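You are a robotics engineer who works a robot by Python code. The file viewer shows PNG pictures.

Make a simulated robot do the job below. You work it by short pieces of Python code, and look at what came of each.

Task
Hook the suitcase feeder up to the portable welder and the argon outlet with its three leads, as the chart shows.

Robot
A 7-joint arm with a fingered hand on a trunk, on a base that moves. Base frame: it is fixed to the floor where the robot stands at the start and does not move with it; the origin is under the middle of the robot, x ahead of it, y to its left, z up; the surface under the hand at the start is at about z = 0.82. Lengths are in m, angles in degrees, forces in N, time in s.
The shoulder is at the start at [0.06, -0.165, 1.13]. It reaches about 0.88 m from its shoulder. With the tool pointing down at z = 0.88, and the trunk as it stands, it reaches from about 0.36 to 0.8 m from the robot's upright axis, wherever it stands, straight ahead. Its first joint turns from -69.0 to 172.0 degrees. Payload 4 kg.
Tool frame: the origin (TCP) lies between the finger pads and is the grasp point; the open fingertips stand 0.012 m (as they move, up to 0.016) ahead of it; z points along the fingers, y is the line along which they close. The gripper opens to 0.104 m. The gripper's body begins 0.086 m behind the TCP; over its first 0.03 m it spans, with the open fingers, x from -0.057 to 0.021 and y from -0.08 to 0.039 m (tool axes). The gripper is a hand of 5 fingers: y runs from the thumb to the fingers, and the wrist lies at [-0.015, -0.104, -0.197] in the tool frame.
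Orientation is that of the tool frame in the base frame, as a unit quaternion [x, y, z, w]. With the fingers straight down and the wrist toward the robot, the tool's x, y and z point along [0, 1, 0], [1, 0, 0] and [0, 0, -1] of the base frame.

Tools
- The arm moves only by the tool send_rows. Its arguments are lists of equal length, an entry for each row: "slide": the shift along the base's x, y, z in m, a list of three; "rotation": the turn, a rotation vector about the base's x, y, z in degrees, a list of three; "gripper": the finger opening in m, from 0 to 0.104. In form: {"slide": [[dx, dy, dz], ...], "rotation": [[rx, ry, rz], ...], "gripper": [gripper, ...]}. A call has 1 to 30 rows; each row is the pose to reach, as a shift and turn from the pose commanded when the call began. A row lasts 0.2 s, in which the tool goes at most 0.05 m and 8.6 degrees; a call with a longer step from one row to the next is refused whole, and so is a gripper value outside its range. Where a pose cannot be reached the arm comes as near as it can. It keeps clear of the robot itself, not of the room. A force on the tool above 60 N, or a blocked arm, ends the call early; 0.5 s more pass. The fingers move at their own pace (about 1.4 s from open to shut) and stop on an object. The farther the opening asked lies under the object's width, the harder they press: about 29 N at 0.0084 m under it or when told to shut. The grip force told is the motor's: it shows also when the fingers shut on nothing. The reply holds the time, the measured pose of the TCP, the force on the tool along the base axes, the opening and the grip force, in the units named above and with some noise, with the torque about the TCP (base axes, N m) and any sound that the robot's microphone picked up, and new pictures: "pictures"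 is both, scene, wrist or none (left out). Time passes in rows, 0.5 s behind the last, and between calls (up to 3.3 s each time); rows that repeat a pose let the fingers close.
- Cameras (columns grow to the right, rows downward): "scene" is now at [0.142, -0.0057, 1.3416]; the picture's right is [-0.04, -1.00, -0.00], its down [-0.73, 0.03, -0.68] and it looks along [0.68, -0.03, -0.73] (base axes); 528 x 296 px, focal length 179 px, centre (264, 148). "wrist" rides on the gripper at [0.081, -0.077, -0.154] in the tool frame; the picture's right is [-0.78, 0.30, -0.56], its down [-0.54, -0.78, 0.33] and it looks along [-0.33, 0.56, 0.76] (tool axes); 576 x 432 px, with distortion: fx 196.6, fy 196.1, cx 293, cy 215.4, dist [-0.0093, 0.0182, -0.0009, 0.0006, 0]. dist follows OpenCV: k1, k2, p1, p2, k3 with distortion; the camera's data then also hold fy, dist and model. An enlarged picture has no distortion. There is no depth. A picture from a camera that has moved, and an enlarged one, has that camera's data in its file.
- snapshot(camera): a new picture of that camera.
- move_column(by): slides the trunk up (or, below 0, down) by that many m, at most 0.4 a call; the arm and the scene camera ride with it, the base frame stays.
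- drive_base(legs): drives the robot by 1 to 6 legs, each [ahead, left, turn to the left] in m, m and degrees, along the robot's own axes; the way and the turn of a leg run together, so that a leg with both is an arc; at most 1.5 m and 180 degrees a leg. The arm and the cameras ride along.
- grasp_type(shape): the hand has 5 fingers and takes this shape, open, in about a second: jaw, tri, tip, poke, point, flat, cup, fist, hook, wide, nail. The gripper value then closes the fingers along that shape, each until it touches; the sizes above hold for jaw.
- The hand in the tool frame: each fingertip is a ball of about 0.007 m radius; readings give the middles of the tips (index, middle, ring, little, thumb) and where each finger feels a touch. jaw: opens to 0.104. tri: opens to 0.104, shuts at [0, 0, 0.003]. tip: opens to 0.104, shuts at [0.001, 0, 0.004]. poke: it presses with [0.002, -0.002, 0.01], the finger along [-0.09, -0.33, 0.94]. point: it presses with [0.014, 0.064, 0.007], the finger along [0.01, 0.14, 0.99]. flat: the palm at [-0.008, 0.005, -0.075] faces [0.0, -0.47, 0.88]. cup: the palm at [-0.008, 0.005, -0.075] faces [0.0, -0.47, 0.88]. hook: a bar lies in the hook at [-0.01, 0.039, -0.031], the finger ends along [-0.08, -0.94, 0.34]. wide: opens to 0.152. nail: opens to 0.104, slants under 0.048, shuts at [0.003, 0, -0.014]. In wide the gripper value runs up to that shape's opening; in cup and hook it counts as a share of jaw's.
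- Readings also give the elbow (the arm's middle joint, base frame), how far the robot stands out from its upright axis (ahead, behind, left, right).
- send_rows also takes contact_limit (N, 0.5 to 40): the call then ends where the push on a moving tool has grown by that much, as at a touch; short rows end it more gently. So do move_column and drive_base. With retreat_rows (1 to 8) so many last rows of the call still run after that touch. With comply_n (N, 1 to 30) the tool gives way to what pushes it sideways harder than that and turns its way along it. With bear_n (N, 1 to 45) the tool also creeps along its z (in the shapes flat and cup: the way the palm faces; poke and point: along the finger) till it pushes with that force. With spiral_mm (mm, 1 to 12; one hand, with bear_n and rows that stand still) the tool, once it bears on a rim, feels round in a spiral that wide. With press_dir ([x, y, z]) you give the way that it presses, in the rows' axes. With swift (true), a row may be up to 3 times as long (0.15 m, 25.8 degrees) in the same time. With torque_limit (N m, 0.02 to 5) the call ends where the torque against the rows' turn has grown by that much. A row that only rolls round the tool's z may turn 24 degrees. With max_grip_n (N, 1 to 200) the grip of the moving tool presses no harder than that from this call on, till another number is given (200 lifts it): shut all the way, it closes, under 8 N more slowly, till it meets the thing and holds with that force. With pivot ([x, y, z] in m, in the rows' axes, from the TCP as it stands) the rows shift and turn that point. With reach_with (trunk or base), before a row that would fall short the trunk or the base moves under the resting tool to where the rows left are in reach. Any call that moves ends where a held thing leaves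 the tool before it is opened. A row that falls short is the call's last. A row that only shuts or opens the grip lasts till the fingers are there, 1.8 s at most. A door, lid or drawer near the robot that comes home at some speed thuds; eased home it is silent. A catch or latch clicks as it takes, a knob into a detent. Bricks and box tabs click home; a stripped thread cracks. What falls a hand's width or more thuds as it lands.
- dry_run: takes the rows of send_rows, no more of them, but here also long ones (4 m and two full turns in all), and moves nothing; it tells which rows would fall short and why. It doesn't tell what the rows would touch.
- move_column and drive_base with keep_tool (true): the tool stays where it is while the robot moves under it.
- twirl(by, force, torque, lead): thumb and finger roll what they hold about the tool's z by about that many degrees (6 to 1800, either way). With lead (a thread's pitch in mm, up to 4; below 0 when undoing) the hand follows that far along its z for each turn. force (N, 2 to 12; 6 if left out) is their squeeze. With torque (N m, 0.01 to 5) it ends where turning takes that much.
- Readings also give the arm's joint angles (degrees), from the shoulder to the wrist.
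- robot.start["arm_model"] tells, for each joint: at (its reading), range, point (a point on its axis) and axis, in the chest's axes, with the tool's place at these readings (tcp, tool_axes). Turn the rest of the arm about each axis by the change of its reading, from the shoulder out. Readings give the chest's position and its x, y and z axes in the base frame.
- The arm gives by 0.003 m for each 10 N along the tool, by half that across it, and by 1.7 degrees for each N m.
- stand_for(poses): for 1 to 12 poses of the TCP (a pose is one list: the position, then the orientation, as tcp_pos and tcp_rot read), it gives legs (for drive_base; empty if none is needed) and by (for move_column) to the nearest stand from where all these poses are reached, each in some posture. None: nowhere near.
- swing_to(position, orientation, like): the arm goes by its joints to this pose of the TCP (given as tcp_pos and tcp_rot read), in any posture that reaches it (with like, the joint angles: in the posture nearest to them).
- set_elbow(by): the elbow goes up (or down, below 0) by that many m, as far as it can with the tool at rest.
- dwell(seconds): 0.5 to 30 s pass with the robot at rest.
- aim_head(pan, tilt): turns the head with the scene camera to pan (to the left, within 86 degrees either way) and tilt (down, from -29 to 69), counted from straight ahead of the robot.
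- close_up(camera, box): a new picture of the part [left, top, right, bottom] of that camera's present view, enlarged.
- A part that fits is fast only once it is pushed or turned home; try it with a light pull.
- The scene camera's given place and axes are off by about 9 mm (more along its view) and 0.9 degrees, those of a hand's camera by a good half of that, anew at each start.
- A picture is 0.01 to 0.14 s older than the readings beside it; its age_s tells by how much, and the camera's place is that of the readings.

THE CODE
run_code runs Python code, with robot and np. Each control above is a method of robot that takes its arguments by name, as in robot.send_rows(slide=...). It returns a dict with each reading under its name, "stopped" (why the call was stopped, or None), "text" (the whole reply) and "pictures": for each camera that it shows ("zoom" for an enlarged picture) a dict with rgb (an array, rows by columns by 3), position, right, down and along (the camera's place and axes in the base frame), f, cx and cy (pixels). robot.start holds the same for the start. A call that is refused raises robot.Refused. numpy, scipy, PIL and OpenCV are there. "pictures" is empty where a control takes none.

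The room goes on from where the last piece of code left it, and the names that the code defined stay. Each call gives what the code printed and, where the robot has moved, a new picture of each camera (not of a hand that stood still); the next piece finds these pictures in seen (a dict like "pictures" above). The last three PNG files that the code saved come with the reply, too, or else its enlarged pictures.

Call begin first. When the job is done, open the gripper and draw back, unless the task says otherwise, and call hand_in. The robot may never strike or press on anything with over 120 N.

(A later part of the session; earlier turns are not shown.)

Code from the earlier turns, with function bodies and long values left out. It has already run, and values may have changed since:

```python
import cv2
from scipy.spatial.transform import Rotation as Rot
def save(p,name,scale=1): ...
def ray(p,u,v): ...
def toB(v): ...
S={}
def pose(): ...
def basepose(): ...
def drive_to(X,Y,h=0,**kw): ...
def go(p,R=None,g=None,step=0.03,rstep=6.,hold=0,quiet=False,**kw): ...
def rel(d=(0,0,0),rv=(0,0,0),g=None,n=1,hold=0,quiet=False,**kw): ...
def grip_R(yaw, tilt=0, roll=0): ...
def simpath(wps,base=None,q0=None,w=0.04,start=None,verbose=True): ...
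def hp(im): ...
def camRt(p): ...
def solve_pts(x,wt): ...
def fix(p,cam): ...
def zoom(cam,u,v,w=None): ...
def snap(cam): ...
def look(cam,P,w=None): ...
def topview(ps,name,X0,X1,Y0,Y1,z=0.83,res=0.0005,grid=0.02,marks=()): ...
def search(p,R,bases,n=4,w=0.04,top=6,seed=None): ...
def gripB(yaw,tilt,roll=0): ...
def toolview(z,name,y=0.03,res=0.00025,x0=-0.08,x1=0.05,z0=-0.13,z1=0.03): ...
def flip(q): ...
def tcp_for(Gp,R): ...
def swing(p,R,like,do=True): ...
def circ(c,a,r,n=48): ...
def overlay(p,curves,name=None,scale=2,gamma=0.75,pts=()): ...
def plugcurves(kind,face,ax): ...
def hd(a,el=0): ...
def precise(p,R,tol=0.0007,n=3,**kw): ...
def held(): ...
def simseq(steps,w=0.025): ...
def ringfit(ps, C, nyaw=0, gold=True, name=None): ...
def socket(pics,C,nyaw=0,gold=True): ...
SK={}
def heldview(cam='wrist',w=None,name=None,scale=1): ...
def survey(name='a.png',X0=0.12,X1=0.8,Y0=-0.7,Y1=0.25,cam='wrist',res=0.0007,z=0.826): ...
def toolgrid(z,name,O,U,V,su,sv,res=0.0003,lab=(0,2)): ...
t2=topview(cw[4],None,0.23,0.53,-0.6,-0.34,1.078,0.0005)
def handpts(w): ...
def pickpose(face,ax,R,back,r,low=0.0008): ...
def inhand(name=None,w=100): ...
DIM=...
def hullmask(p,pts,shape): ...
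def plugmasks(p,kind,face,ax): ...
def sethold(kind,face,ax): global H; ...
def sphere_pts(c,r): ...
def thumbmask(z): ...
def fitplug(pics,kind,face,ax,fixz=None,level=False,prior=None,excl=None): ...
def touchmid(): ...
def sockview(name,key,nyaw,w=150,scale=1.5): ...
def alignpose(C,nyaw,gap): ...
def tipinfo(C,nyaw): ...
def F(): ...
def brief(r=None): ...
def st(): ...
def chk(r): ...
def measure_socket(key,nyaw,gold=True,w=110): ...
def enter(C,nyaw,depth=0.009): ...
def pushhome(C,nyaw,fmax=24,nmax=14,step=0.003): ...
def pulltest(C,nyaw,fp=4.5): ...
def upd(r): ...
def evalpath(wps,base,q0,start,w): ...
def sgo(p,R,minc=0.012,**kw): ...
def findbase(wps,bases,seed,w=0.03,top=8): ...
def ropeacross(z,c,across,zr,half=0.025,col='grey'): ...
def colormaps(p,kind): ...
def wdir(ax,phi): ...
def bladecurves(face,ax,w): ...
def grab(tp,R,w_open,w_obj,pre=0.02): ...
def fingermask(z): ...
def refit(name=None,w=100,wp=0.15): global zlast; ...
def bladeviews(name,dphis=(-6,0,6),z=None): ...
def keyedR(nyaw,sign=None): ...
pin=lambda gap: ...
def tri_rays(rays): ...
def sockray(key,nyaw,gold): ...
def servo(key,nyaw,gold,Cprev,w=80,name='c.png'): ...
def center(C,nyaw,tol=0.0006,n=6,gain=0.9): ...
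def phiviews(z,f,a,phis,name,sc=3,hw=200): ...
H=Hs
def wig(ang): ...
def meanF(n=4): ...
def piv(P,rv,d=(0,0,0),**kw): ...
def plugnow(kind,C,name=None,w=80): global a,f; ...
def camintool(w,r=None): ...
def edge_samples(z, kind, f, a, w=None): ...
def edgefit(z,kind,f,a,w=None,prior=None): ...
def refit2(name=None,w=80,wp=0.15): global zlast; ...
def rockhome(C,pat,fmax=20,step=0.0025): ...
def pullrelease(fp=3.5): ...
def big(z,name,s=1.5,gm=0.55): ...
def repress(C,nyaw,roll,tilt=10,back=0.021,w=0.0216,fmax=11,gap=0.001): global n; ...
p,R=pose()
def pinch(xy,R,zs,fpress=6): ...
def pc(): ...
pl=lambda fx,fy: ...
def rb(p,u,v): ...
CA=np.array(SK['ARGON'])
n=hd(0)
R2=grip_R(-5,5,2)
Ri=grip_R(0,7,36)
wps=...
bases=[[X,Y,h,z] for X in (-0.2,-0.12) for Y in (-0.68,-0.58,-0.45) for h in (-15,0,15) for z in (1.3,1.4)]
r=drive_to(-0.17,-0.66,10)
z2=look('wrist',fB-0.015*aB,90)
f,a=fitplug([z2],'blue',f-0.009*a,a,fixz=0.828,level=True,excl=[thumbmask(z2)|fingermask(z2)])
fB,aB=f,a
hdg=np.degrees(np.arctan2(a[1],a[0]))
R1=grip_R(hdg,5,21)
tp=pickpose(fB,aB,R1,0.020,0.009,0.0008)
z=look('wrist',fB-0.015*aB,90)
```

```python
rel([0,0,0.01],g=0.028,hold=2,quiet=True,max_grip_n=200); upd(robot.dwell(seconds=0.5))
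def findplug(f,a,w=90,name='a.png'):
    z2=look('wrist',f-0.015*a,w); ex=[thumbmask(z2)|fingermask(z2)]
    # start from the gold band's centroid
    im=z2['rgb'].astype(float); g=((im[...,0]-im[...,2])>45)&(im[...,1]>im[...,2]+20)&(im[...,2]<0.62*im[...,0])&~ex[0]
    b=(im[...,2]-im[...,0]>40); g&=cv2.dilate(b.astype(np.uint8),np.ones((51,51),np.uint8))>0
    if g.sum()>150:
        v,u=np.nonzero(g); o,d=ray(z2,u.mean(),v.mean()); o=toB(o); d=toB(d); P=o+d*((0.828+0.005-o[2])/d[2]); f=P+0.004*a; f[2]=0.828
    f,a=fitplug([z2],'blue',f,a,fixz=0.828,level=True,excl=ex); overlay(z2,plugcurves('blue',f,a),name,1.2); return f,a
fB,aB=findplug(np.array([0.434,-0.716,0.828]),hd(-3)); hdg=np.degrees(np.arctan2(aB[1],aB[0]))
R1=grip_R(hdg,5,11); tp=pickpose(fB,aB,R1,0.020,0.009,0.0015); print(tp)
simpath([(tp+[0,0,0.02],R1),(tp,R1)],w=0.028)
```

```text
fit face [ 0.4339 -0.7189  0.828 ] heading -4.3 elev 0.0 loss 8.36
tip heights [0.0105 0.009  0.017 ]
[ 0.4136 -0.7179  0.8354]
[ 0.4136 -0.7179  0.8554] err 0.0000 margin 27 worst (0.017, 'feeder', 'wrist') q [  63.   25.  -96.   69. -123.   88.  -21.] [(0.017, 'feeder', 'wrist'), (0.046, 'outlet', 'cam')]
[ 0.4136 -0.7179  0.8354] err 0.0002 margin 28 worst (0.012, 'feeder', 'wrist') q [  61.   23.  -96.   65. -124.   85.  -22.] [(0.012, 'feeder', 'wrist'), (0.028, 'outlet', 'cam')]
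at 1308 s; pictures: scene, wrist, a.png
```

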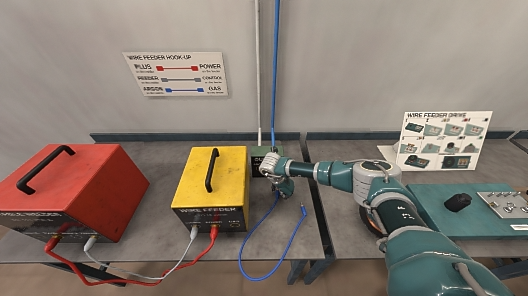

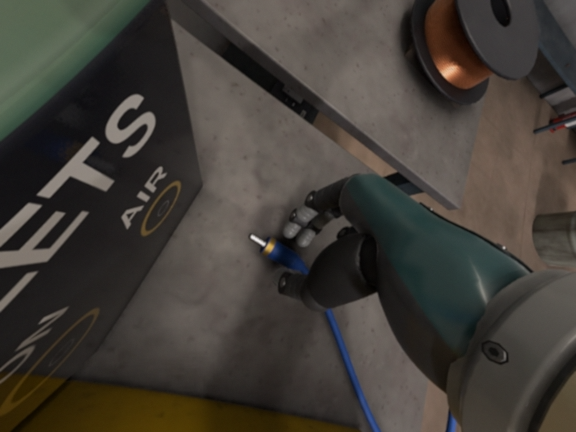

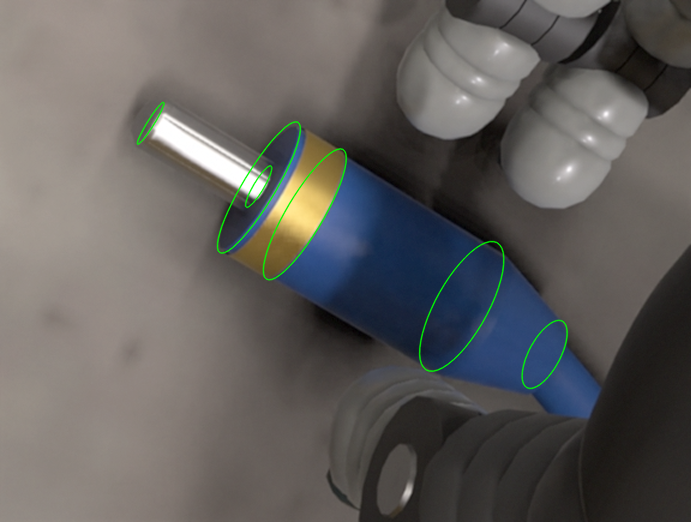

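```python
tp[2]+=0.001
precise(tp+[0,0,0.012],R1,g=0.026,step=0.008,contact_limit=4,tol=0.0012,n=2)
sgo(tp,R1,step=0.004,contact_limit=3,hold=1,minc=0.008)
R2=grip_R(hdg-3,5,1.5); t2=np.array([tp[0]-0.008,-0.772,0.8345])
sgo(t2,R2,step=0.006,rstep=1.5,contact_limit=4,hold=1,minc=0.008); upd(robot.dwell(seconds=0.5))
p,R=pose(); fB,aB=findplug(np.array([p[0]+0.02,p[1],0.828]),hd(hdg-3)); print(R.inv().apply(fB-0.02*aB-p))
```

```text
t 1309.2 | p [ 0.4129 -0.7181  0.849 ] x [ 0.992 -0.088  0.089] z [ 0.104  0.184 -0.977] | q [  63   25  -96   69 -124   87  -21] base [-0.163 -0.66   9.718  1.349]
  F [ 0.6 -0.1 -0.2] T [-0.03  0.02 -0.01] w 0.0263 g 0.0
t 1310.8 | p [ 0.4153 -0.7187  0.8371] x [ 0.992 -0.088  0.089] z [ 0.104  0.184 -0.977] | q [  62   24  -96   66 -124   86  -22] base [-0.163 -0.659  9.726  1.349]
  F [-0.6 -0.5  1.3] T [ 0.    0.   -0.04] w 0.0261 g 0.1
  >> touch: [-, [-0.0115, 0.0173, 0.0117], -, -, -]
  >> stopped in row 5: the force on the tool changed by as much as was asked; the commanded pose now lies on the row's line, as far along as the tool got
    1310.8 [ 0.4153 -0.7187  0.8371] F [-0.6 -0.5  1.3] T [ 0.    0.   -0.04] w 0.0261 g 0.1 [None, [-0.0115, 0.0173, 0.0117], None, None, None] stopped in row 5: the force on the tool changed by as much as was asked; the commanded pose now lies on the row's line, as far along as the tool got [(0.013, 'feeder', 'wrist')]
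Traceback (most recent call last):
  File "code191", line 3, in <module>
    sgo(tp,R1,step=0.004,contact_limit=3,hold=1,minc=0.008)
    ~~~^^^^^^^^^^^^^^^^^^^^^^^^^^^^^^^^^^^^^^^^^^^^^^^^^^^^
  File "code78", line 13, in sgo
    if r['stopped'] or 'out of reach' in r['text']: raise RuntimeError(r['text'][-300:])
                                                    ^^^^^^^^^^^^^^^^^^^^^^^^^^^^^^^^^^^^
RuntimeError: ition: [0.0911, -0.673, 1.3489]
chest axes: [[0.8542, 0.5199, -0.0028], [-0.5199, 0.8542, 0.002], [0.0034, -0.0002, 1.0]]
head pan, tilt: [-10.1, 45.0]
stopped in row 5: the force on the tool changed by as much as was asked; the commanded pose now lies on the row's line, as far along as the tool got
at 1311 s; pictures: scene, wrist
```

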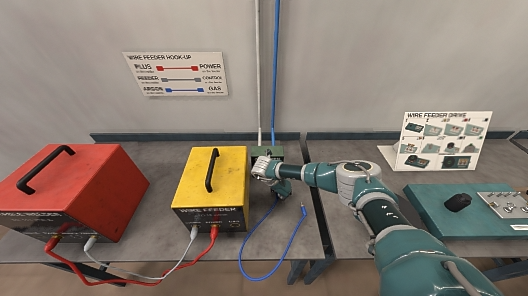

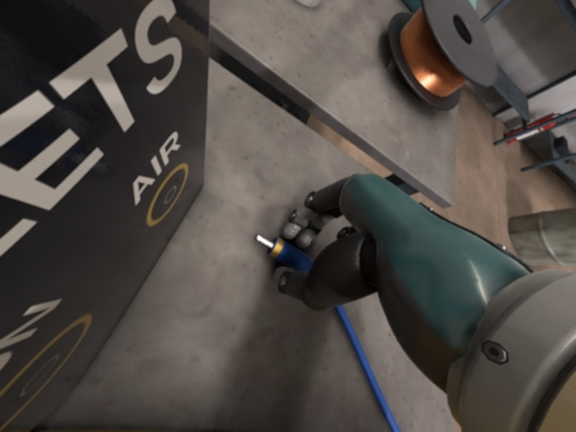

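```python
rel([0,0,0.002],hold=1,quiet=True)
R2=grip_R(hdg-3,5,1.5); t2=np.array([0.407,-0.772,0.8365])
sgo(t2,R2,step=0.006,rstep=1.5,contact_limit=4,hold=1,minc=0.008); upd(robot.dwell(seconds=0.5))
p,R=pose(); z2=look('wrist',p,90)
f,a=fitplug([z2],'blue',np.array([p[0]+0.019,p[1]+0.002,0.831]),hd(hdg-3),fixz=0.831,level=True,excl=[thumbmask(z2)|fingermask(z2)]); overlay(z2,plugcurves('blue',f,a),'a.png',1.2); print(R.inv().apply(f-0.02*a-p))
```

```text
1313.9 [ 0.4032 -0.7732  0.8373] F [ 0.2 -0.2 -0.1] T [-0.02 -0.03  0.01] w 0.0259 g 0.0 None None [(0.026, 'outlet', 'cam')]
fit face [ 0.4119 -0.7736  0.831 ] heading -28.4 elev 0.0 loss 6.44
[-0.0105 -0.0076  0.0053]
at 1315 s; pictures: scene, wrist, a.png
```

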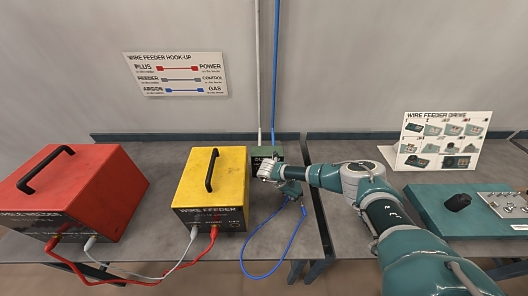

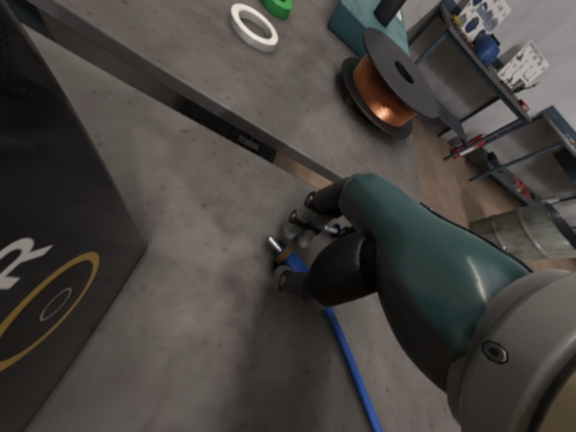

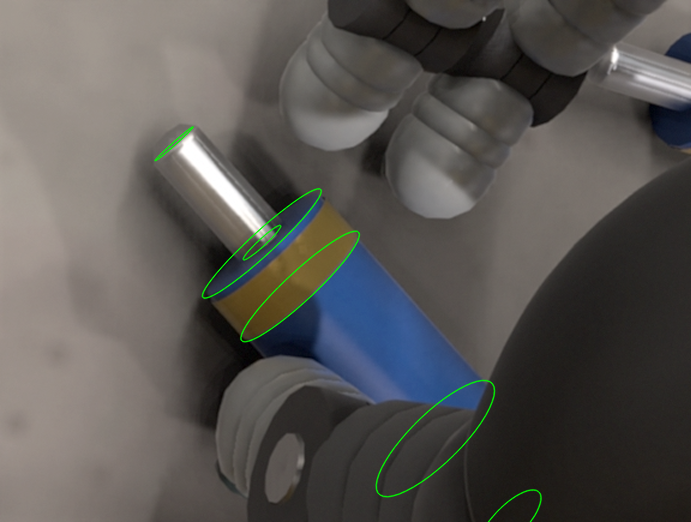

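```python
rel([0,0.002,0.02],n=3,g=0.028,hold=1,quiet=True)
Rp=grip_R(-26,8,1); sgo([0.394,-0.763,0.86],Rp,hold=1,step=0.01,contact_limit=4); upd(robot.dwell(seconds=0.5))
z2=look('wrist',f-0.015*a,90); fB,aB=fitplug([z2],'blue',f,a,fixz=0.831,level=True,excl=[thumbmask(z2)|fingermask(z2)]); overlay(z2,plugcurves('blue',fB,aB),'a.png',1.2)
hdg=np.degrees(np.arctan2(aB[1],aB[0])); Rp=grip_R(hdg,7,0); tp=pickpose(fB,aB,Rp,0.020,0.009,0.0025); print(tp)
simpath([(tp+[0,0,0.02],Rp),(tp,Rp),([0.40,-0.72,0.89],grip_R(-10,7,20)),(CA-n*0.10,Ri)],w=0.028)
```

```text
1317.3 [ 0.3962 -0.7627  0.861 ] F [ 0.2 -0.4  0.3] T [-0.02  0.02  0.02] w 0.0277 g 0.1 None None [(0.016, 'feeder', 'wrist')]
fit face [ 0.414  -0.7747  0.831 ] heading -28.0 elev 0.0 loss 6.96
tip heights [0.0121 0.01   0.0126]
[ 0.396  -0.7652  0.8341]
[ 0.396  -0.7652  0.8541] err 0.0002 margin 15 worst (0.016, 'feeder', 'wrist') q [  61.   21.  -94.   58. -118.  100.   -6.] [(0.017, 'feeder', 'wrist'), (0.033, 'outlet', 'cam')]
[ 0.396  -0.7652  0.8341] err 0.0000 margin 16 worst (0.014, 'outlet', 'cam') q [  60.   19.  -95.   54. -119.   97.   -8.] [(0.014, 'outlet', 'cam'), (0.016, 'feeder', 'wrist')]
[ 0.4  -0.72  0.89] err 0.0000 margin 20 worst (0.021, 'feeder', 'wrist') q [  63.   34.  -91.   82. -121.   86.  -13.] [(0.065, 'feeder', 'wrist'), (0.078, 'bench', 'mid2')]
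[ 0.4088 -0.6359  0.8942] err 0.0000 margin 32 worst (0.022, 'feeder', 'thumb') q [  61.   32.  -87.   81. -118.   73.  -23.] [(0.022, 'feeder', 'thumb'), (0.068, 'bench', 'mid2')]
at 1318 s; pictures: scene, wrist, a.png
```

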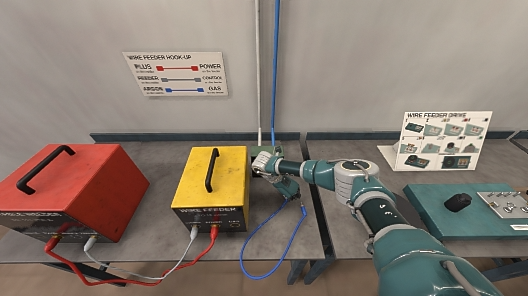

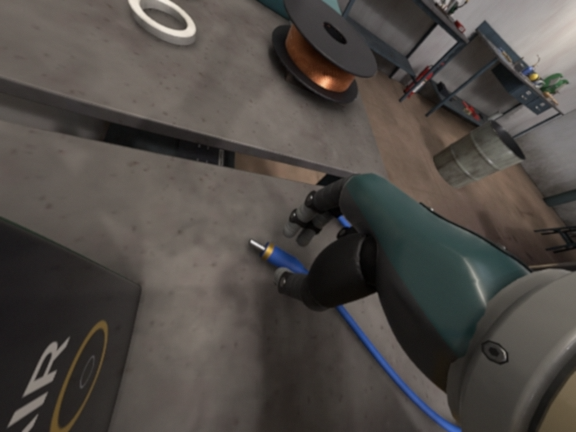

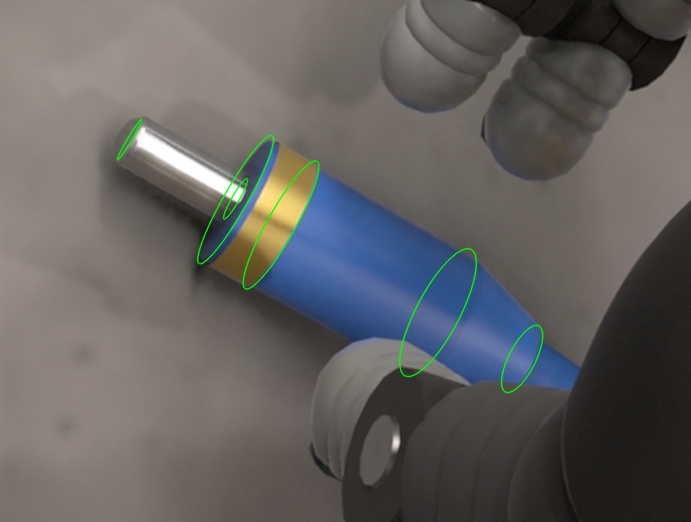

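```python
def grab2(tp,R,w_obj,fmax=16,w_open=0.028):
    precise(tp+[0,0,0.012],R,g=w_open,contact_limit=4,step=0.012,tol=0.001,n=2)
    if S['stopped']: raise RuntimeError(S['stopped'])
    go(tp+[0,0,0.003],R,g=w_obj+0.007,step=0.004,hold=1,quiet=True)
    for i in range(6):
        d=tp-pose()[0]; rel([d[0]*.6,d[1]*.6,-0.0012],hold=2,quiet=True)
        if F()[2]>2.0 or pose()[0][2]<tp[2]-0.003: break
    st(); rel(g=w_obj-0.002,hold=1,quiet=True,max_grip_n=fmax); st(); rel(g=0.004,hold=3,quiet=True,max_grip_n=fmax); st()
grab2(tp,Rp,0.018)
sethold('blue',fB,aB); H['face'][1]=0; H['ax']=np.array([np.cos(np.radians(7)),0,np.sin(np.radians(7))])
rel([0,0,0.025],n=4,hold=1,quiet=True); st(); print(S['fingertips'])
refit('a.png',w=80)
```

```text
t 1319.5 | p [ 0.396  -0.7659  0.8482] x [ 0.877 -0.464  0.126] z [ 0.112 -0.058 -0.992] | q [  61   21  -94   58 -119   99   -6] base [-0.163 -0.659  9.718  1.349]
  F [0.2 0.  0.3] T [ 0.01 -0.01  0.01] w 0.0277 g 0.0
    1322.6 [ 0.3941 -0.764   0.8333] F [ 0.3 -0.8  3. ] T [-0.03  0.06  0.03] w 0.0265 g 0.1 [None, [-0.0129, 0.0167, 0.0116], None, None, None] None [(0.016, 'feeder', 'wrist')]
    1324.1 [ 0.3946 -0.7639  0.832 ] F [-0.  -0.8  2.3] T [-0.    0.02 -0.02] w 0.018 g 6.5 [[0.0082, 0.01, 0.004], [-0.0098, 0.0109, 0.0061], None, None, [-0.0003, -0.0074, 0.002]] None [(0.015, 'feeder', 'wrist')]
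    1325.1 [ 0.395  -0.764   0.8317] F [-0.  -0.1  1.7] T [0.02 0.01 0.04] w 0.0187 g 11.4 [[0.0092, 0.0096, 0.0036], [-0.0104, 0.0099, 0.0047], None, None, [0.0012, -0.0079, 0.0024]] None [(0.015, 'feeder', 'wrist')]
    1326.4 [ 0.3955 -0.7647  0.8577] F [ 0.3 -0.6  0.5] T [-0.03 -0.03  0.  ] w 0.0186 g 11.3 [[0.0095, 0.01, 0.0027], [-0.0094, 0.0098, 0.0032], None, None, [-0.0004, -0.0082, 0.0019]] None [(0.018, 'feeder', 'wrist')]
[[0.0092, 0.0149, 0.0032], [-0.0091, 0.0149, 0.0027], [-0.0248, -0.0045, -0.0656], [-0.0371, -0.006, -0.0698], [-0.0005, -0.0129, 0.0019]]
fit face [ 0.4137 -0.7756  0.8557] heading -28.5 elev 2.2 loss 7.03
   in hand [0.0209 0.0011 0.0044] [0.9968 0.0076 0.0795] off touch mid [-0.      0.0001  0.0003]
at 1326 s; pictures: scene, wrist, a.png
```

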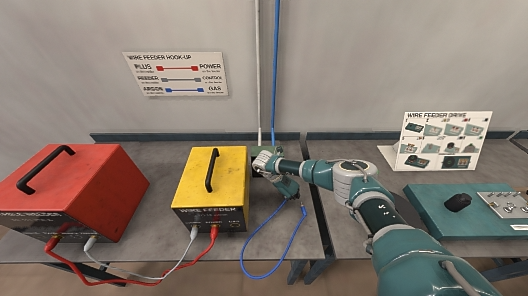

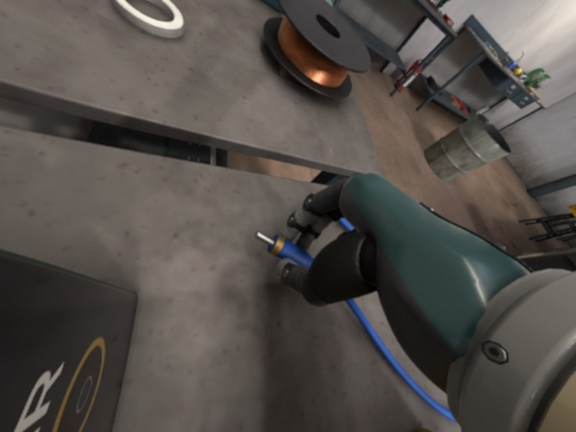

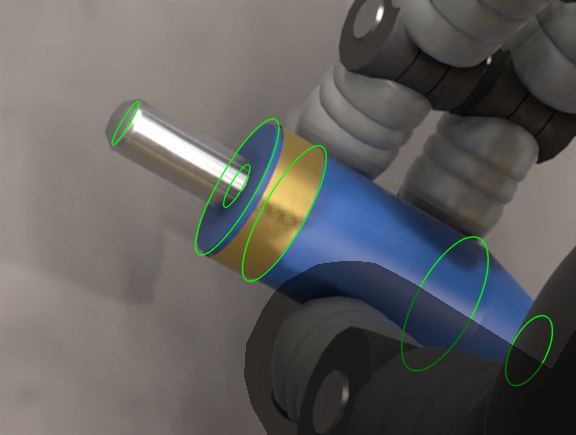

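```python
def roundR(nyaw,roll):
    R0=grip_R(nyaw,6,roll); a=R0.apply(H['ax']); c=np.cross(a,hd(nyaw)); s=np.linalg.norm(c); return Rot.from_rotvec(c/s*np.arcsin(s))*R0
pinb=lambda C,gap,R: np.array(C)-n*(gap+DIM['blue']['Lp'])-R.apply(H['face'])
n=hd(0); Rr=roundR(0,36); C=CA.copy()
sgo([0.39,-0.72,0.89],grip_R(-10,6,20),step=0.02,rstep=4)
rays=[]
sgo(pinb(C,0.085,Rr),Rr,hold=1,step=0.02,rstep=4); rays.append(sockray('ARGON',0,True))
sgo(pinb(C,0.05,Rr),Rr,hold=1,step=0.015); rays.append(sockray('ARGON',0,True))
print(tri_rays(rays))
o,d=rays[-1]; C=o+d*((CA-o)@d); SK['cur']=C
refit('a.png',w=80); z=sockview('b.png','cur',0,w=150)
z=look('scene',C-0.03*n,50); big(z,'c.png',2)
```

```text
1328.3 [ 0.3888 -0.7209  0.8894] F [-0.6 -0.3 -0.6] T [-0.01 -0.03 -0.01] w 0.0186 g 11.4 [[0.0079, 0.0097, 0.0027], [-0.0089, 0.0107, 0.003], None, None, [0.0004, -0.0082, 0.0022]] None [(0.068, 'feeder', 'wrist')]
    1329.7 [ 0.3836 -0.6364  0.8968] F [-0.3  0.4 -0.5] T [-0.03  0.03  0.01] w 0.0168 g 11.4 [[0.0082, 0.0099, 0.0039], [-0.0083, 0.0083, 0.0035], None, None, [0.0002, -0.0077, 0.0021]] None [(0.034, 'feeder', 'thumb')]
ring ARGON score 0.93 r 0.0156 on plane [ 0.   2.8 -1.6] nearest on ray [-0.7  2.4  0.3]
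    1331.4 [ 0.419  -0.6358  0.8974] F [-0.8  0.1 -0.5] T [ 0.   -0.02  0.  ] w 0.0168 g 11.2 [[0.0083, 0.0092, 0.0032], [-0.0077, 0.0098, 0.0025], None, None, [0.0001, -0.0081, 0.0027]] None [(0.032, 'feeder', 'thumb')]
ring ARGON score 0.92 r 0.0148 on plane [ 0.  -1.2  8.8] nearest on ray [1.4 0.4 0.3]
(array([ 0.5116, -0.6326,  0.8848]), [np.float64(0.0010933228553547715), np.float64(0.001093322855354742)])
fit face [ 0.4389 -0.634   0.8937] heading 1.4 elev -3.1 loss 9.77
   in hand [0.0199 0.001  0.0056] [0.9905 0.0286 0.1346] off touch mid [-0.     -0.0003  0.0004]
tip-socket (along, left, up) [-0.0518  0.0019 -0.0019]
at 1332 s; pictures: scene, wrist, a.png, b.png, c.png
```

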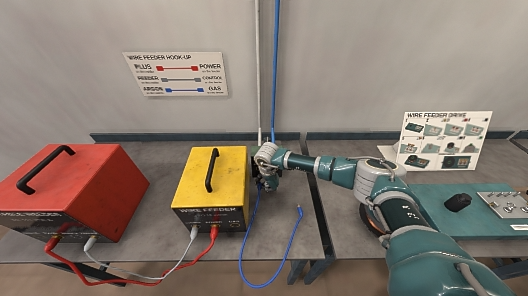

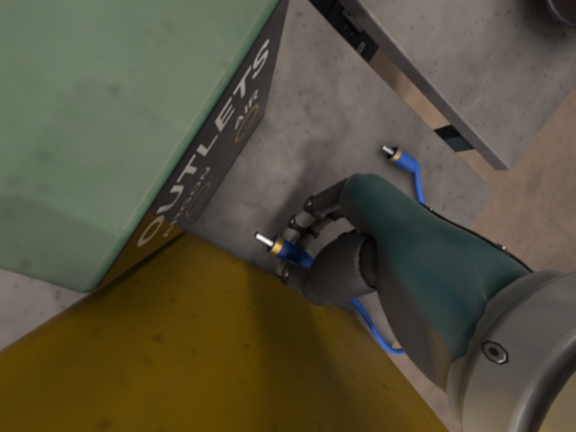

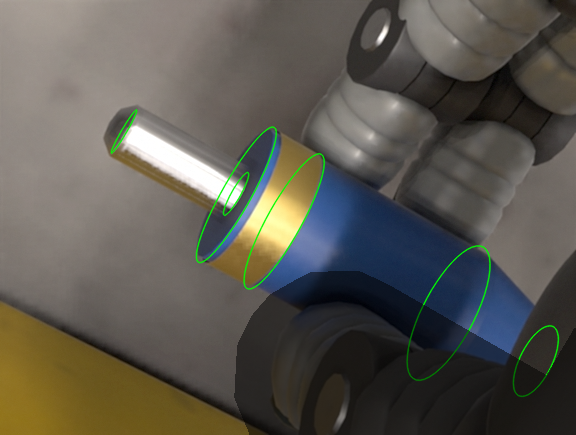

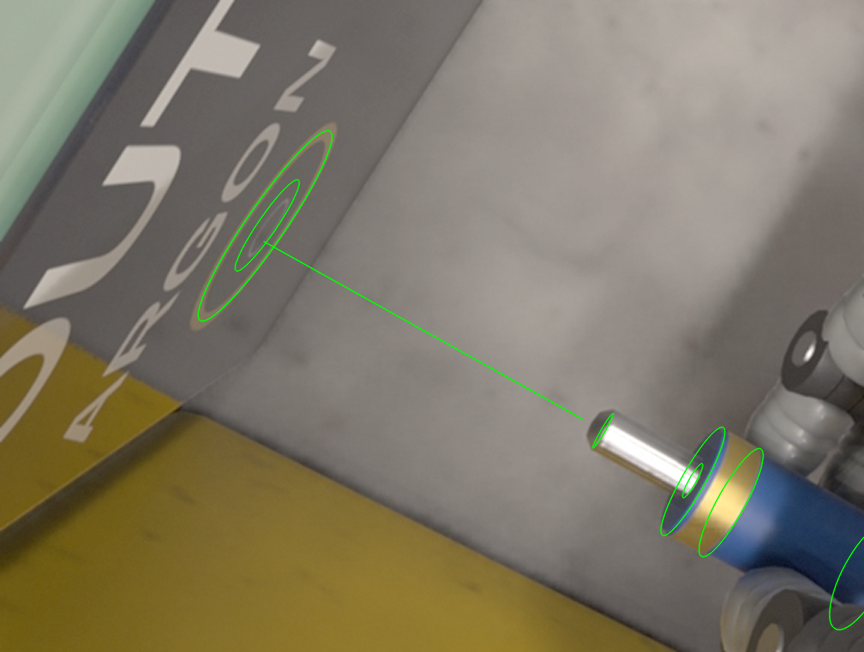

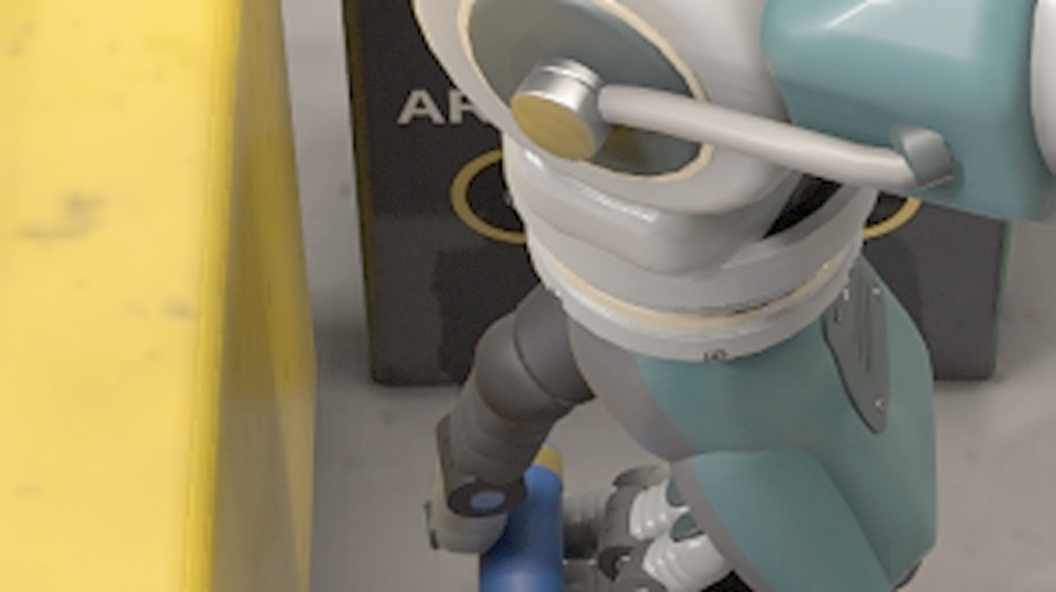

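```python
C=np.array([0.5095,-0.6346,0.8942]); SK['cur']=C
Rr=roundR(0,60)
sgo(pinb(C,0.045,Rr),Rr,hold=1,step=0.015,rstep=5); rays.append(sockray('ARGON',0,True))
refit(w=80); Rr=roundR(0,60)
precise(pinb(C,0.005,Rr),Rr,tol=0.001,n=2,step=0.012,contact_limit=3); upd(robot.dwell(seconds=0.5)); refit('a.png',w=80); tipinfo(C,0)
z=look('scene',C-0.01*n,30); f,a=held(); overlay(z,plugcurves('blue',f,a)+[circ(C,n,.0156),circ(C,n,.004)],'b.png',2,gamma=0.55); big(z,'c.png',2)
```

```text
1333.9 [ 0.4224 -0.635   0.8951] F [ 0.   0.3 -0.7] T [0.01 0.01 0.  ] w 0.0164 g 11.0 [[0.0084, 0.0094, 0.0041], [-0.0082, 0.0089, 0.0025], None, None, [-0.0005, -0.0074, 0.0016]] None [(0.032, 'feeder', 'thumb')]
ring ARGON score 0.31 r 0.0152 on plane [0.  0.6 2.8] nearest on ray [0.3 1.7 1.3]
fit face [ 0.443  -0.6319  0.8942] heading 0.5 elev -0.2 loss 14.09
   in hand [ 0.02   -0.0004  0.006 ] [0.9887 0.0189 0.1489] off touch mid [-0.     -0.0011  0.0004]
t 1338.0 | p [ 0.4645 -0.639   0.8952] x [ 0.989 -0.117  0.086] z [ 0.145  0.858 -0.493] | q [  54   35  -76   69 -101   52  -47] base [-0.165 -0.659  9.718  1.349]
  F [ 0.5  0.2 -1. ] T [0.03 0.01 0.  ] w 0.0164 g 11.8
  >> touch: [[0.0092, 0.009, 0.0043], [-0.008, 0.0092, 0.003], -, -, [0.0018, -0.0094, 0.0018]]
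fit face [ 0.4846 -0.6351  0.8926] heading 1.9 elev -6.1 loss 16.73
   in hand [0.019  0.0004 0.0077] [0.9705 0.0913 0.2233] off touch mid [-0.     -0.0012  0.0006]
   tip rel socket (in,left,up) mm [-5.6  0.2 -3.7]
at 1338 s; pictures: scene, wrist, a.png, b.png, c.png
```

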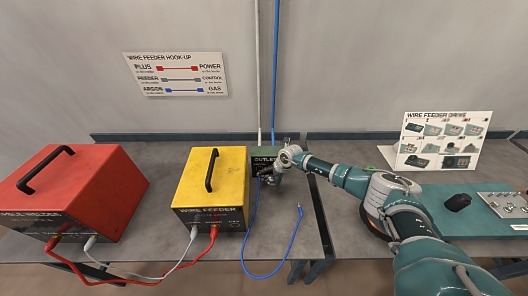

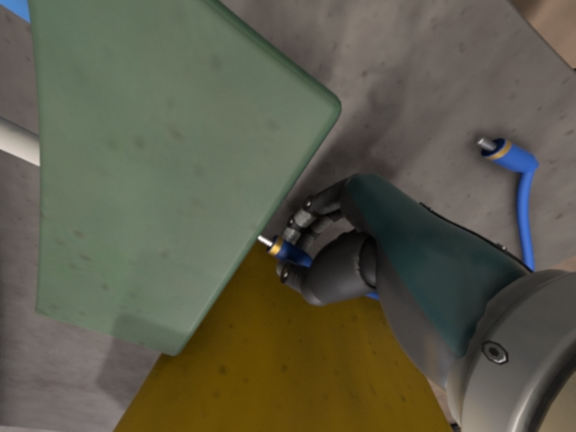

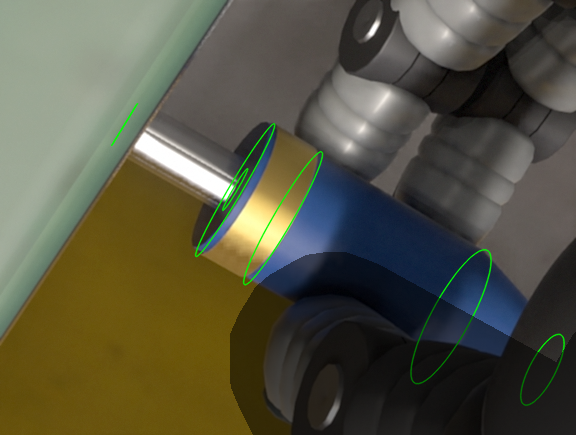

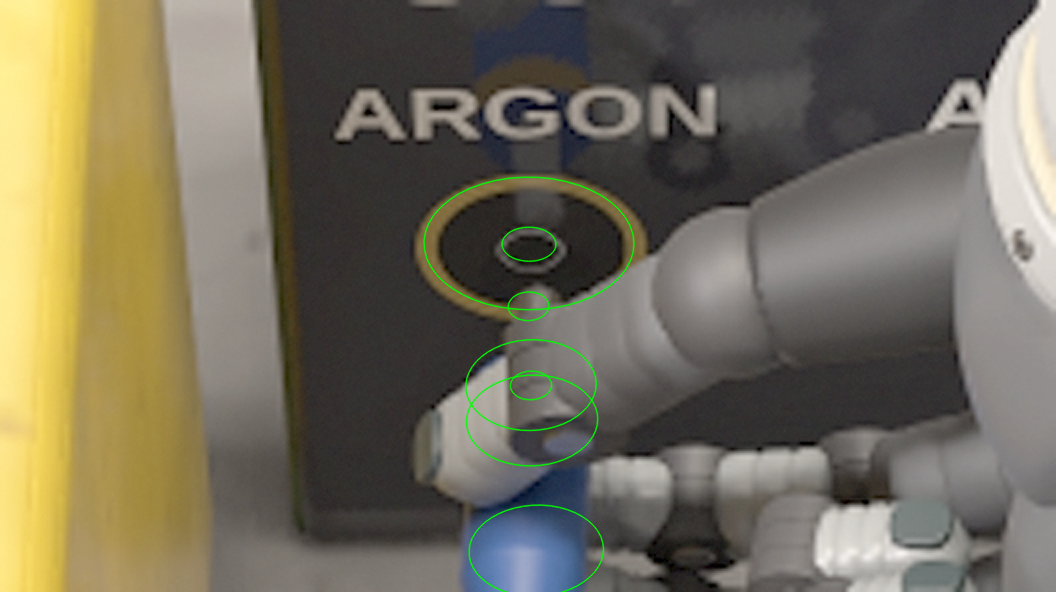

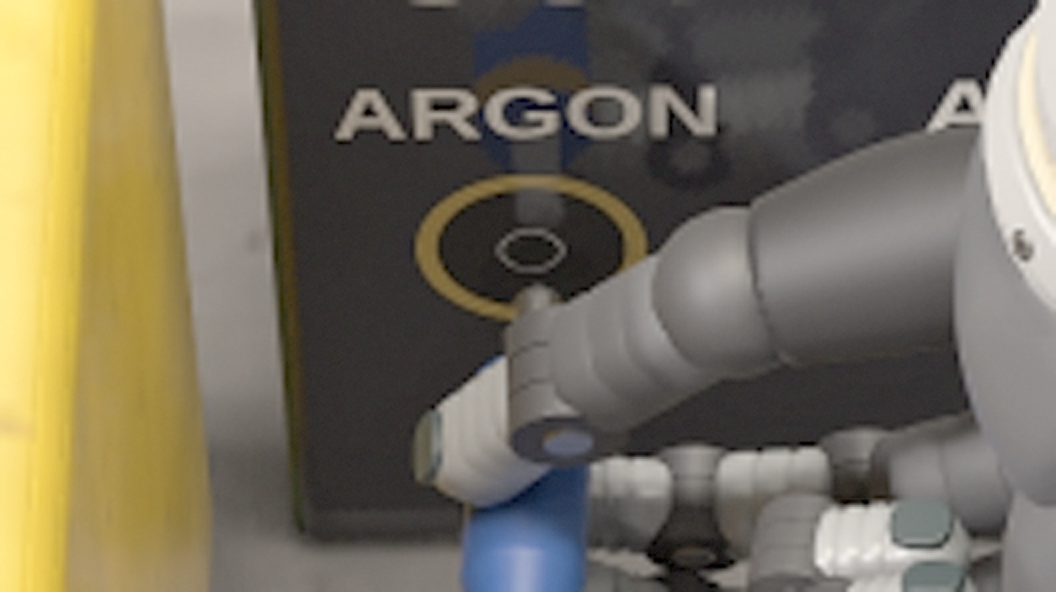

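```python
H['face']=np.array([0.02,-0.0004,0.006]); H['ax']=np.array([0.9887,0.0189,0.1489]); H['ax']/=np.linalg.norm(H['ax'])
d0=tipinfo(C,0); 
# shift the target so that the present tip reads (-7.4,-1.2,-1.2)
C=C+(d0-np.array([-0.0074,-0.0012,-0.0012])); print(C); SK['cur']=C
rel(n*0.003,hold=1,quiet=True); center(C,0,tol=0.0005,gain=0.8,n=4); st()
z=look('scene',C-0.005*n,24); big(z,'c.png',2)
```

```text
tip rel socket (in,left,up) mm [-4.7 -1.6 -0.1]
[ 0.5122 -0.635   0.8953]
   tip rel socket (in,left,up) mm [-5.3  0.2 -2.4]
   tip rel socket (in,left,up) mm [-3.   0.3  0.8]
   tip rel socket (in,left,up) mm [-4.5 -1.   0.6]
   tip rel socket (in,left,up) mm [-4.   1.3 -0.9]
    1342.8 [ 0.468  -0.6391  0.8963] F [-0.2  0.1 -0.4] T [-0.02 -0.   -0.04] w 0.0163 g 11.1 [[0.0089, 0.0087, 0.004], [-0.0096, 0.0094, 0.0025], None, None, [-0.0002, -0.0093, 0.0017]] None [(0.026, 'outlet', 'idx')]
at 1343 s; pictures: scene, wrist, c.png
```

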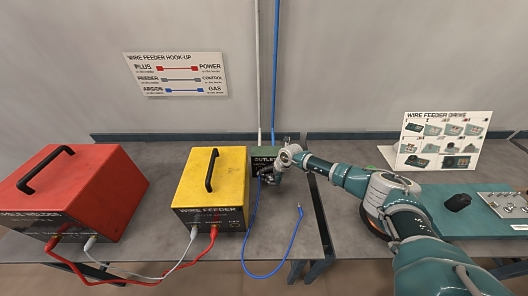

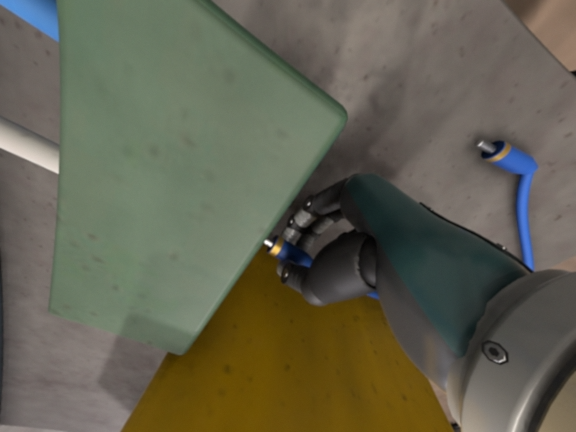

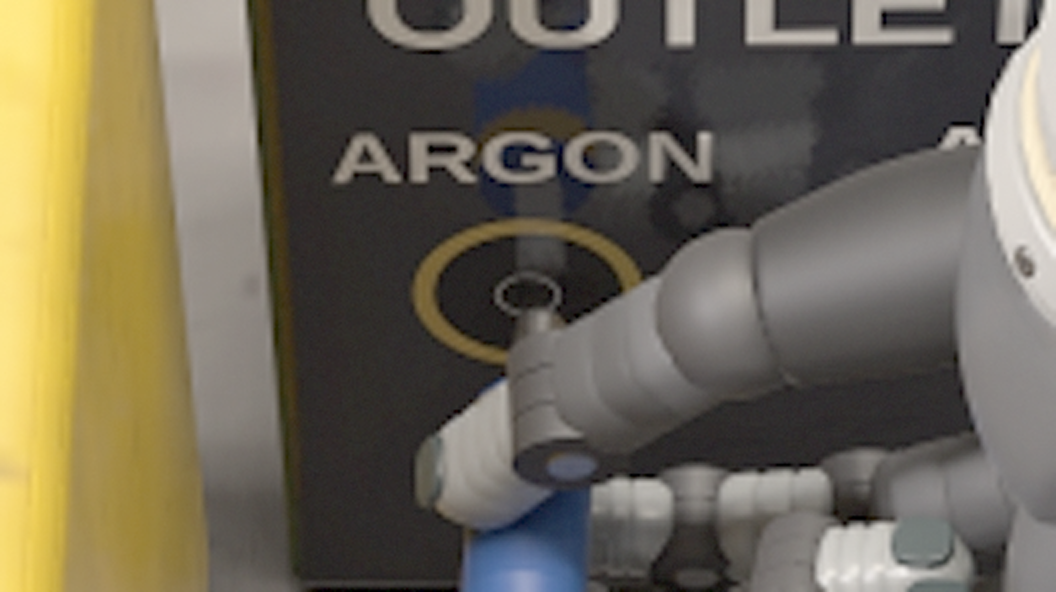

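```python
d0=tipinfo(C,0)
rel(n*0.002+[0,0.0016,0],n=4,hold=2,quiet=True); st(); tipinfo(C,0)
z=look('scene',C-0.005*n,24); big(z,'c.png',2)
```

```text
tip rel socket (in,left,up) mm [-4. -1.  0.]
    1344.1 [ 0.4704 -0.6374  0.8949] F [-0.2 -0.4 -0.3] T [-0.01 -0.02 -0.02] w 0.0163 g 10.9 [[0.0092, 0.0086, 0.0042], [-0.009, 0.0088, 0.0027], None, None, [0.0004, -0.0085, 0.0017]] None [(0.024, 'outlet', 'idx')]
   tip rel socket (in,left,up) mm [-1.6  0.6 -1.4]
at 1344 s; pictures: scene, wrist, c.png
```

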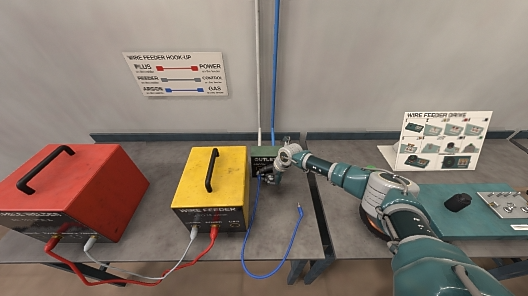

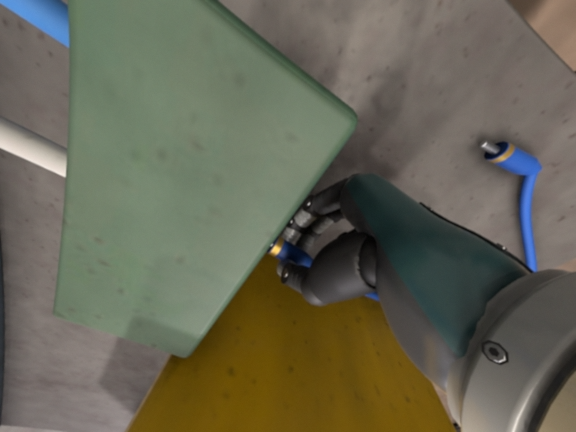

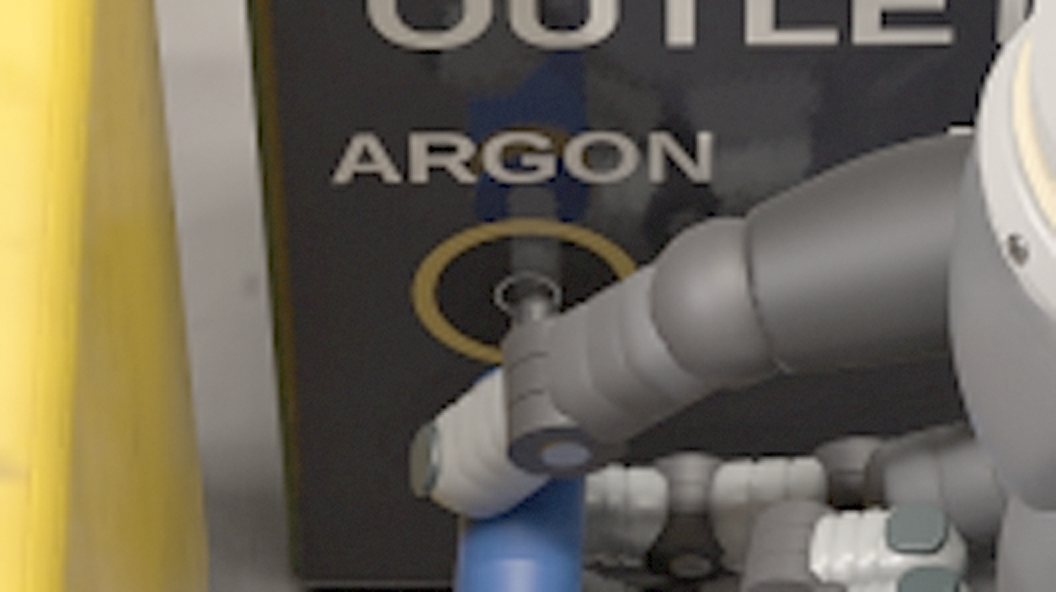

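```python
r=rel(n*0.004+[0,0.0005,0.0005],n=5,hold=1,contact_limit=3.5,quiet=True); st(); tipinfo(C,0)
if not r['stopped']:
    r=rel(n*0.008,n=8,hold=2,contact_limit=4,quiet=True); st(); tipinfo(C,0)
z=look('scene',C-0.005*n,24); big(z,'c.png',2)
```

```text
1345.5 [ 0.4729 -0.6367  0.8963] F [ 0.1 -0.6  0.4] T [ 0.   -0.02  0.02] w 0.0163 g 11.2 [[0.0094, 0.0087, 0.0041], [-0.0084, 0.0084, 0.0034], None, None, [0.0004, -0.0097, 0.0017]] None [(0.02, 'outlet', 'idx')]
   tip rel socket (in,left,up) mm [0.9 1.3 0. ]
t 1347.6 | p [ 0.4778 -0.6364  0.8964] x [ 0.989 -0.117  0.086] z [ 0.145  0.859 -0.49 ] | q [ 55  33 -76  65 -99  53 -50] base [-0.165 -0.659  9.726  1.349]
  F [-0.6  0.2 -1. ] T [-0.   -0.01  0.03] w 0.0169 g 15.7
  >> touch: [[0.0082, 0.0086, 0.0035], [-0.0089, 0.0084, 0.0021], -, -, [0.0001, -0.0087, 0.0022]]
  >> stopped in row 8: the force on the tool changed by as much as was asked; the commanded pose now lies on the row's line, as far along as the tool got
    1347.6 [ 0.4778 -0.6364  0.8964] F [-0.6  0.2 -1. ] T [-0.   -0.01  0.03] w 0.0169 g 15.7 [[0.0082, 0.0086, 0.0035], [-0.0089, 0.0084, 0.0021], None, None, [0.0001, -0.0087, 0.0022]] stopped in row 8: the force on the tool changed by as much as was asked; the commanded pose now lies on the row's line, as far along as the tool got [(0.016, 'outlet', 'idx')]
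   tip rel socket (in,left,up) mm [5.8 1.7 0.1]
at 1348 s; pictures: scene, wrist, c.png
```

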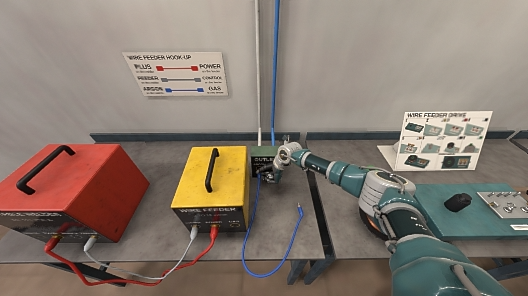

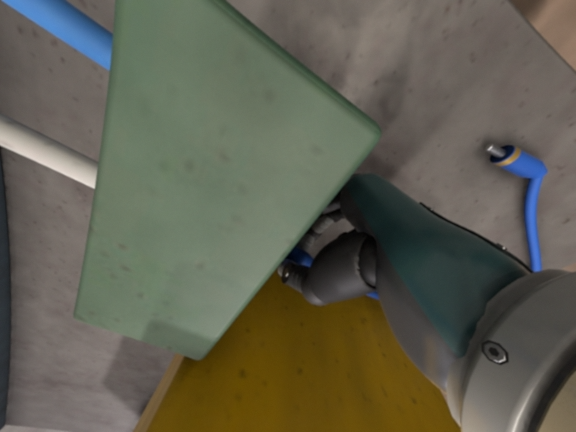

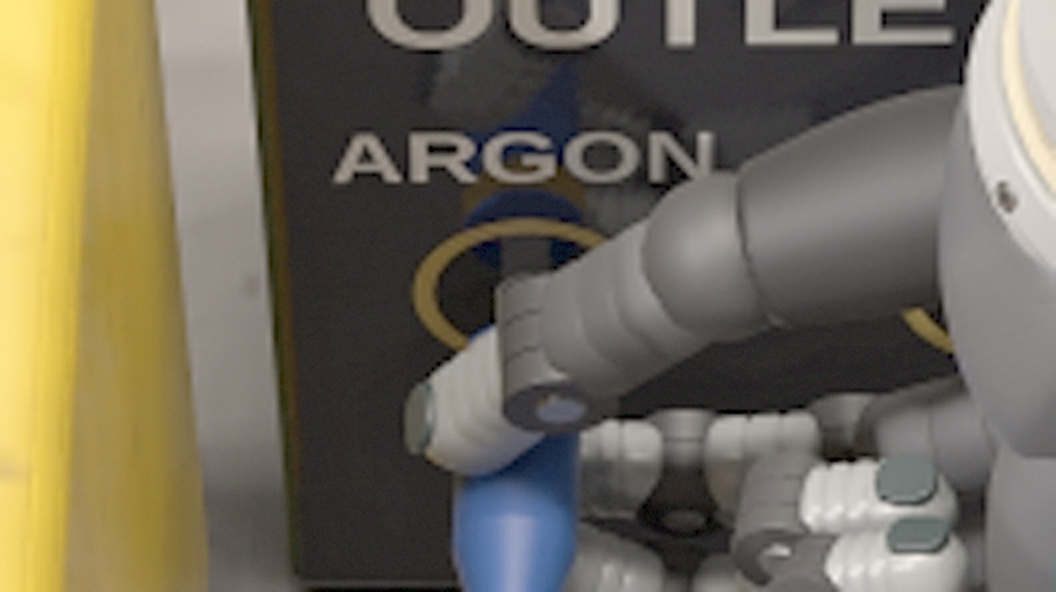

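```python
heard=False
for i in range(6):
    fz=F(); lat=fz-n*(fz@n)-[0,0,-0.4]; corr=np.clip(lat*0.0003,-.0008,.0008)*(np.abs(lat)>1.5)
    r=rel(n*0.0025+corr+([0,-0.0007,0] if i==0 else 0),n=2,hold=2,quiet=True); st(); tipinfo(C,0)
    if 'heard' in r['text']: print('HEARD',r.get('heard')); heard=True; break
    if F()@n<-5: break
if not heard:
    rel(hold=2,quiet=True,max_grip_n=200); st()
    heard=rockhome(C,[(0.5,0),(1,1),(0.5,-2),(-2,2),(2,-2),(-2,2),(2,-1)],fmax=20)
z=look('scene',C-0.005*n,24); big(z,'c.png',2)
```

```text
1348.5 [ 0.478  -0.6366  0.8949] F [-4.4 -0.3 -0.8] T [0.01 0.02 0.03] w 0.016 g 15.8 [[0.0069, 0.0092, 0.0033], [-0.0078, 0.0094, 0.0035], None, None, [-0.0013, -0.008, 0.0023]] None [(0.016, 'outlet', 'idx')]
   tip rel socket (in,left,up) mm [ 6.   1.5 -1.5]
    1349.5 [ 0.4789 -0.6362  0.8941] F [-6.6 -0.7 -1.1] T [ 0.02  0.02 -0.01] w 0.0158 g 16.1 [[0.0085, 0.0081, 0.0041], [-0.0073, 0.011, 0.0029], None, None, [-0.0011, -0.0083, 0.0019]] None [(0.015, 'outlet', 'idx')]
   tip rel socket (in,left,up) mm [ 6.9  2.  -2.3]
    1350.2 [ 0.48   -0.6355  0.8966] F [-5.9 -0.7 -0.5] T [-0.02  0.06 -0.02] w 0.0129 g 30.0 [[0.0077, 0.0091, 0.0026], [-0.0037, 0.0089, 0.0021], None, None, [0.0007, -0.0087, 0.0018]] None [(0.013, 'outlet', 'idx')]
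    1351.1 [ 0.4827 -0.6366  0.8951] F [-6.2 -0.5  0.1] T [0.   0.   0.04] w 0.0123 g 29.2 [[0.0082, 0.0094, 0.0034], [-0.0052, 0.0082, 0.0016], None, None, [-0.0004, -0.0086, 0.0024]] None [(0.011, 'outlet', 'idx')]
    1352.0 [ 0.4847 -0.6369  0.8968] F [-8.5 -0.1  0.2] T [-0.01 -0.04  0.09] w 0.0132 g 28.8 [[0.0079, 0.0092, 0.0046], [-0.0078, 0.0092, 0.0023], None, None, [-0.0001, -0.0078, 0.0017]] None [(0.009, 'outlet', 'idx')]
    1352.9 [ 0.4859 -0.6373  0.8962] F [-10.1   0.    1.8] T [ 0.01 -0.04  0.01] w 0.0132 g 28.9 [[0.0067, 0.0094, 0.003], [-0.008, 0.0088, 0.0013], None, None, [-0.0015, -0.0085, 0.0018]] None [(0.008, 'outlet', 'idx')]
    1354.5 [ 0.4866 -0.6371  0.896 ] F [-11.8  -0.7   3.5] T [ 0.02 -0.04  0.06] w 0.013 g 28.5 [[0.0076, 0.0093, 0.0037], [-0.0088, 0.0082, 0.0039], None, None, [-0.001, -0.0084, 0.0022]] None [(0.007, 'outlet', 'idx')]
    1355.5 [ 0.4892 -0.6374  0.896 ] F [-14.   -1.4   0.3] T [-0.03 -0.02  0.05] w 0.0124 g 28.1 [[0.0102, 0.0096, 0.0046], [-0.0083, 0.0106, 0.0037], None, None, [0.0002, -0.0072, 0.0017]] None [(0.004, 'outlet', 'thumbb')]
   HEARD snap
at 1355 s; pictures: scene, wrist, c.png
```

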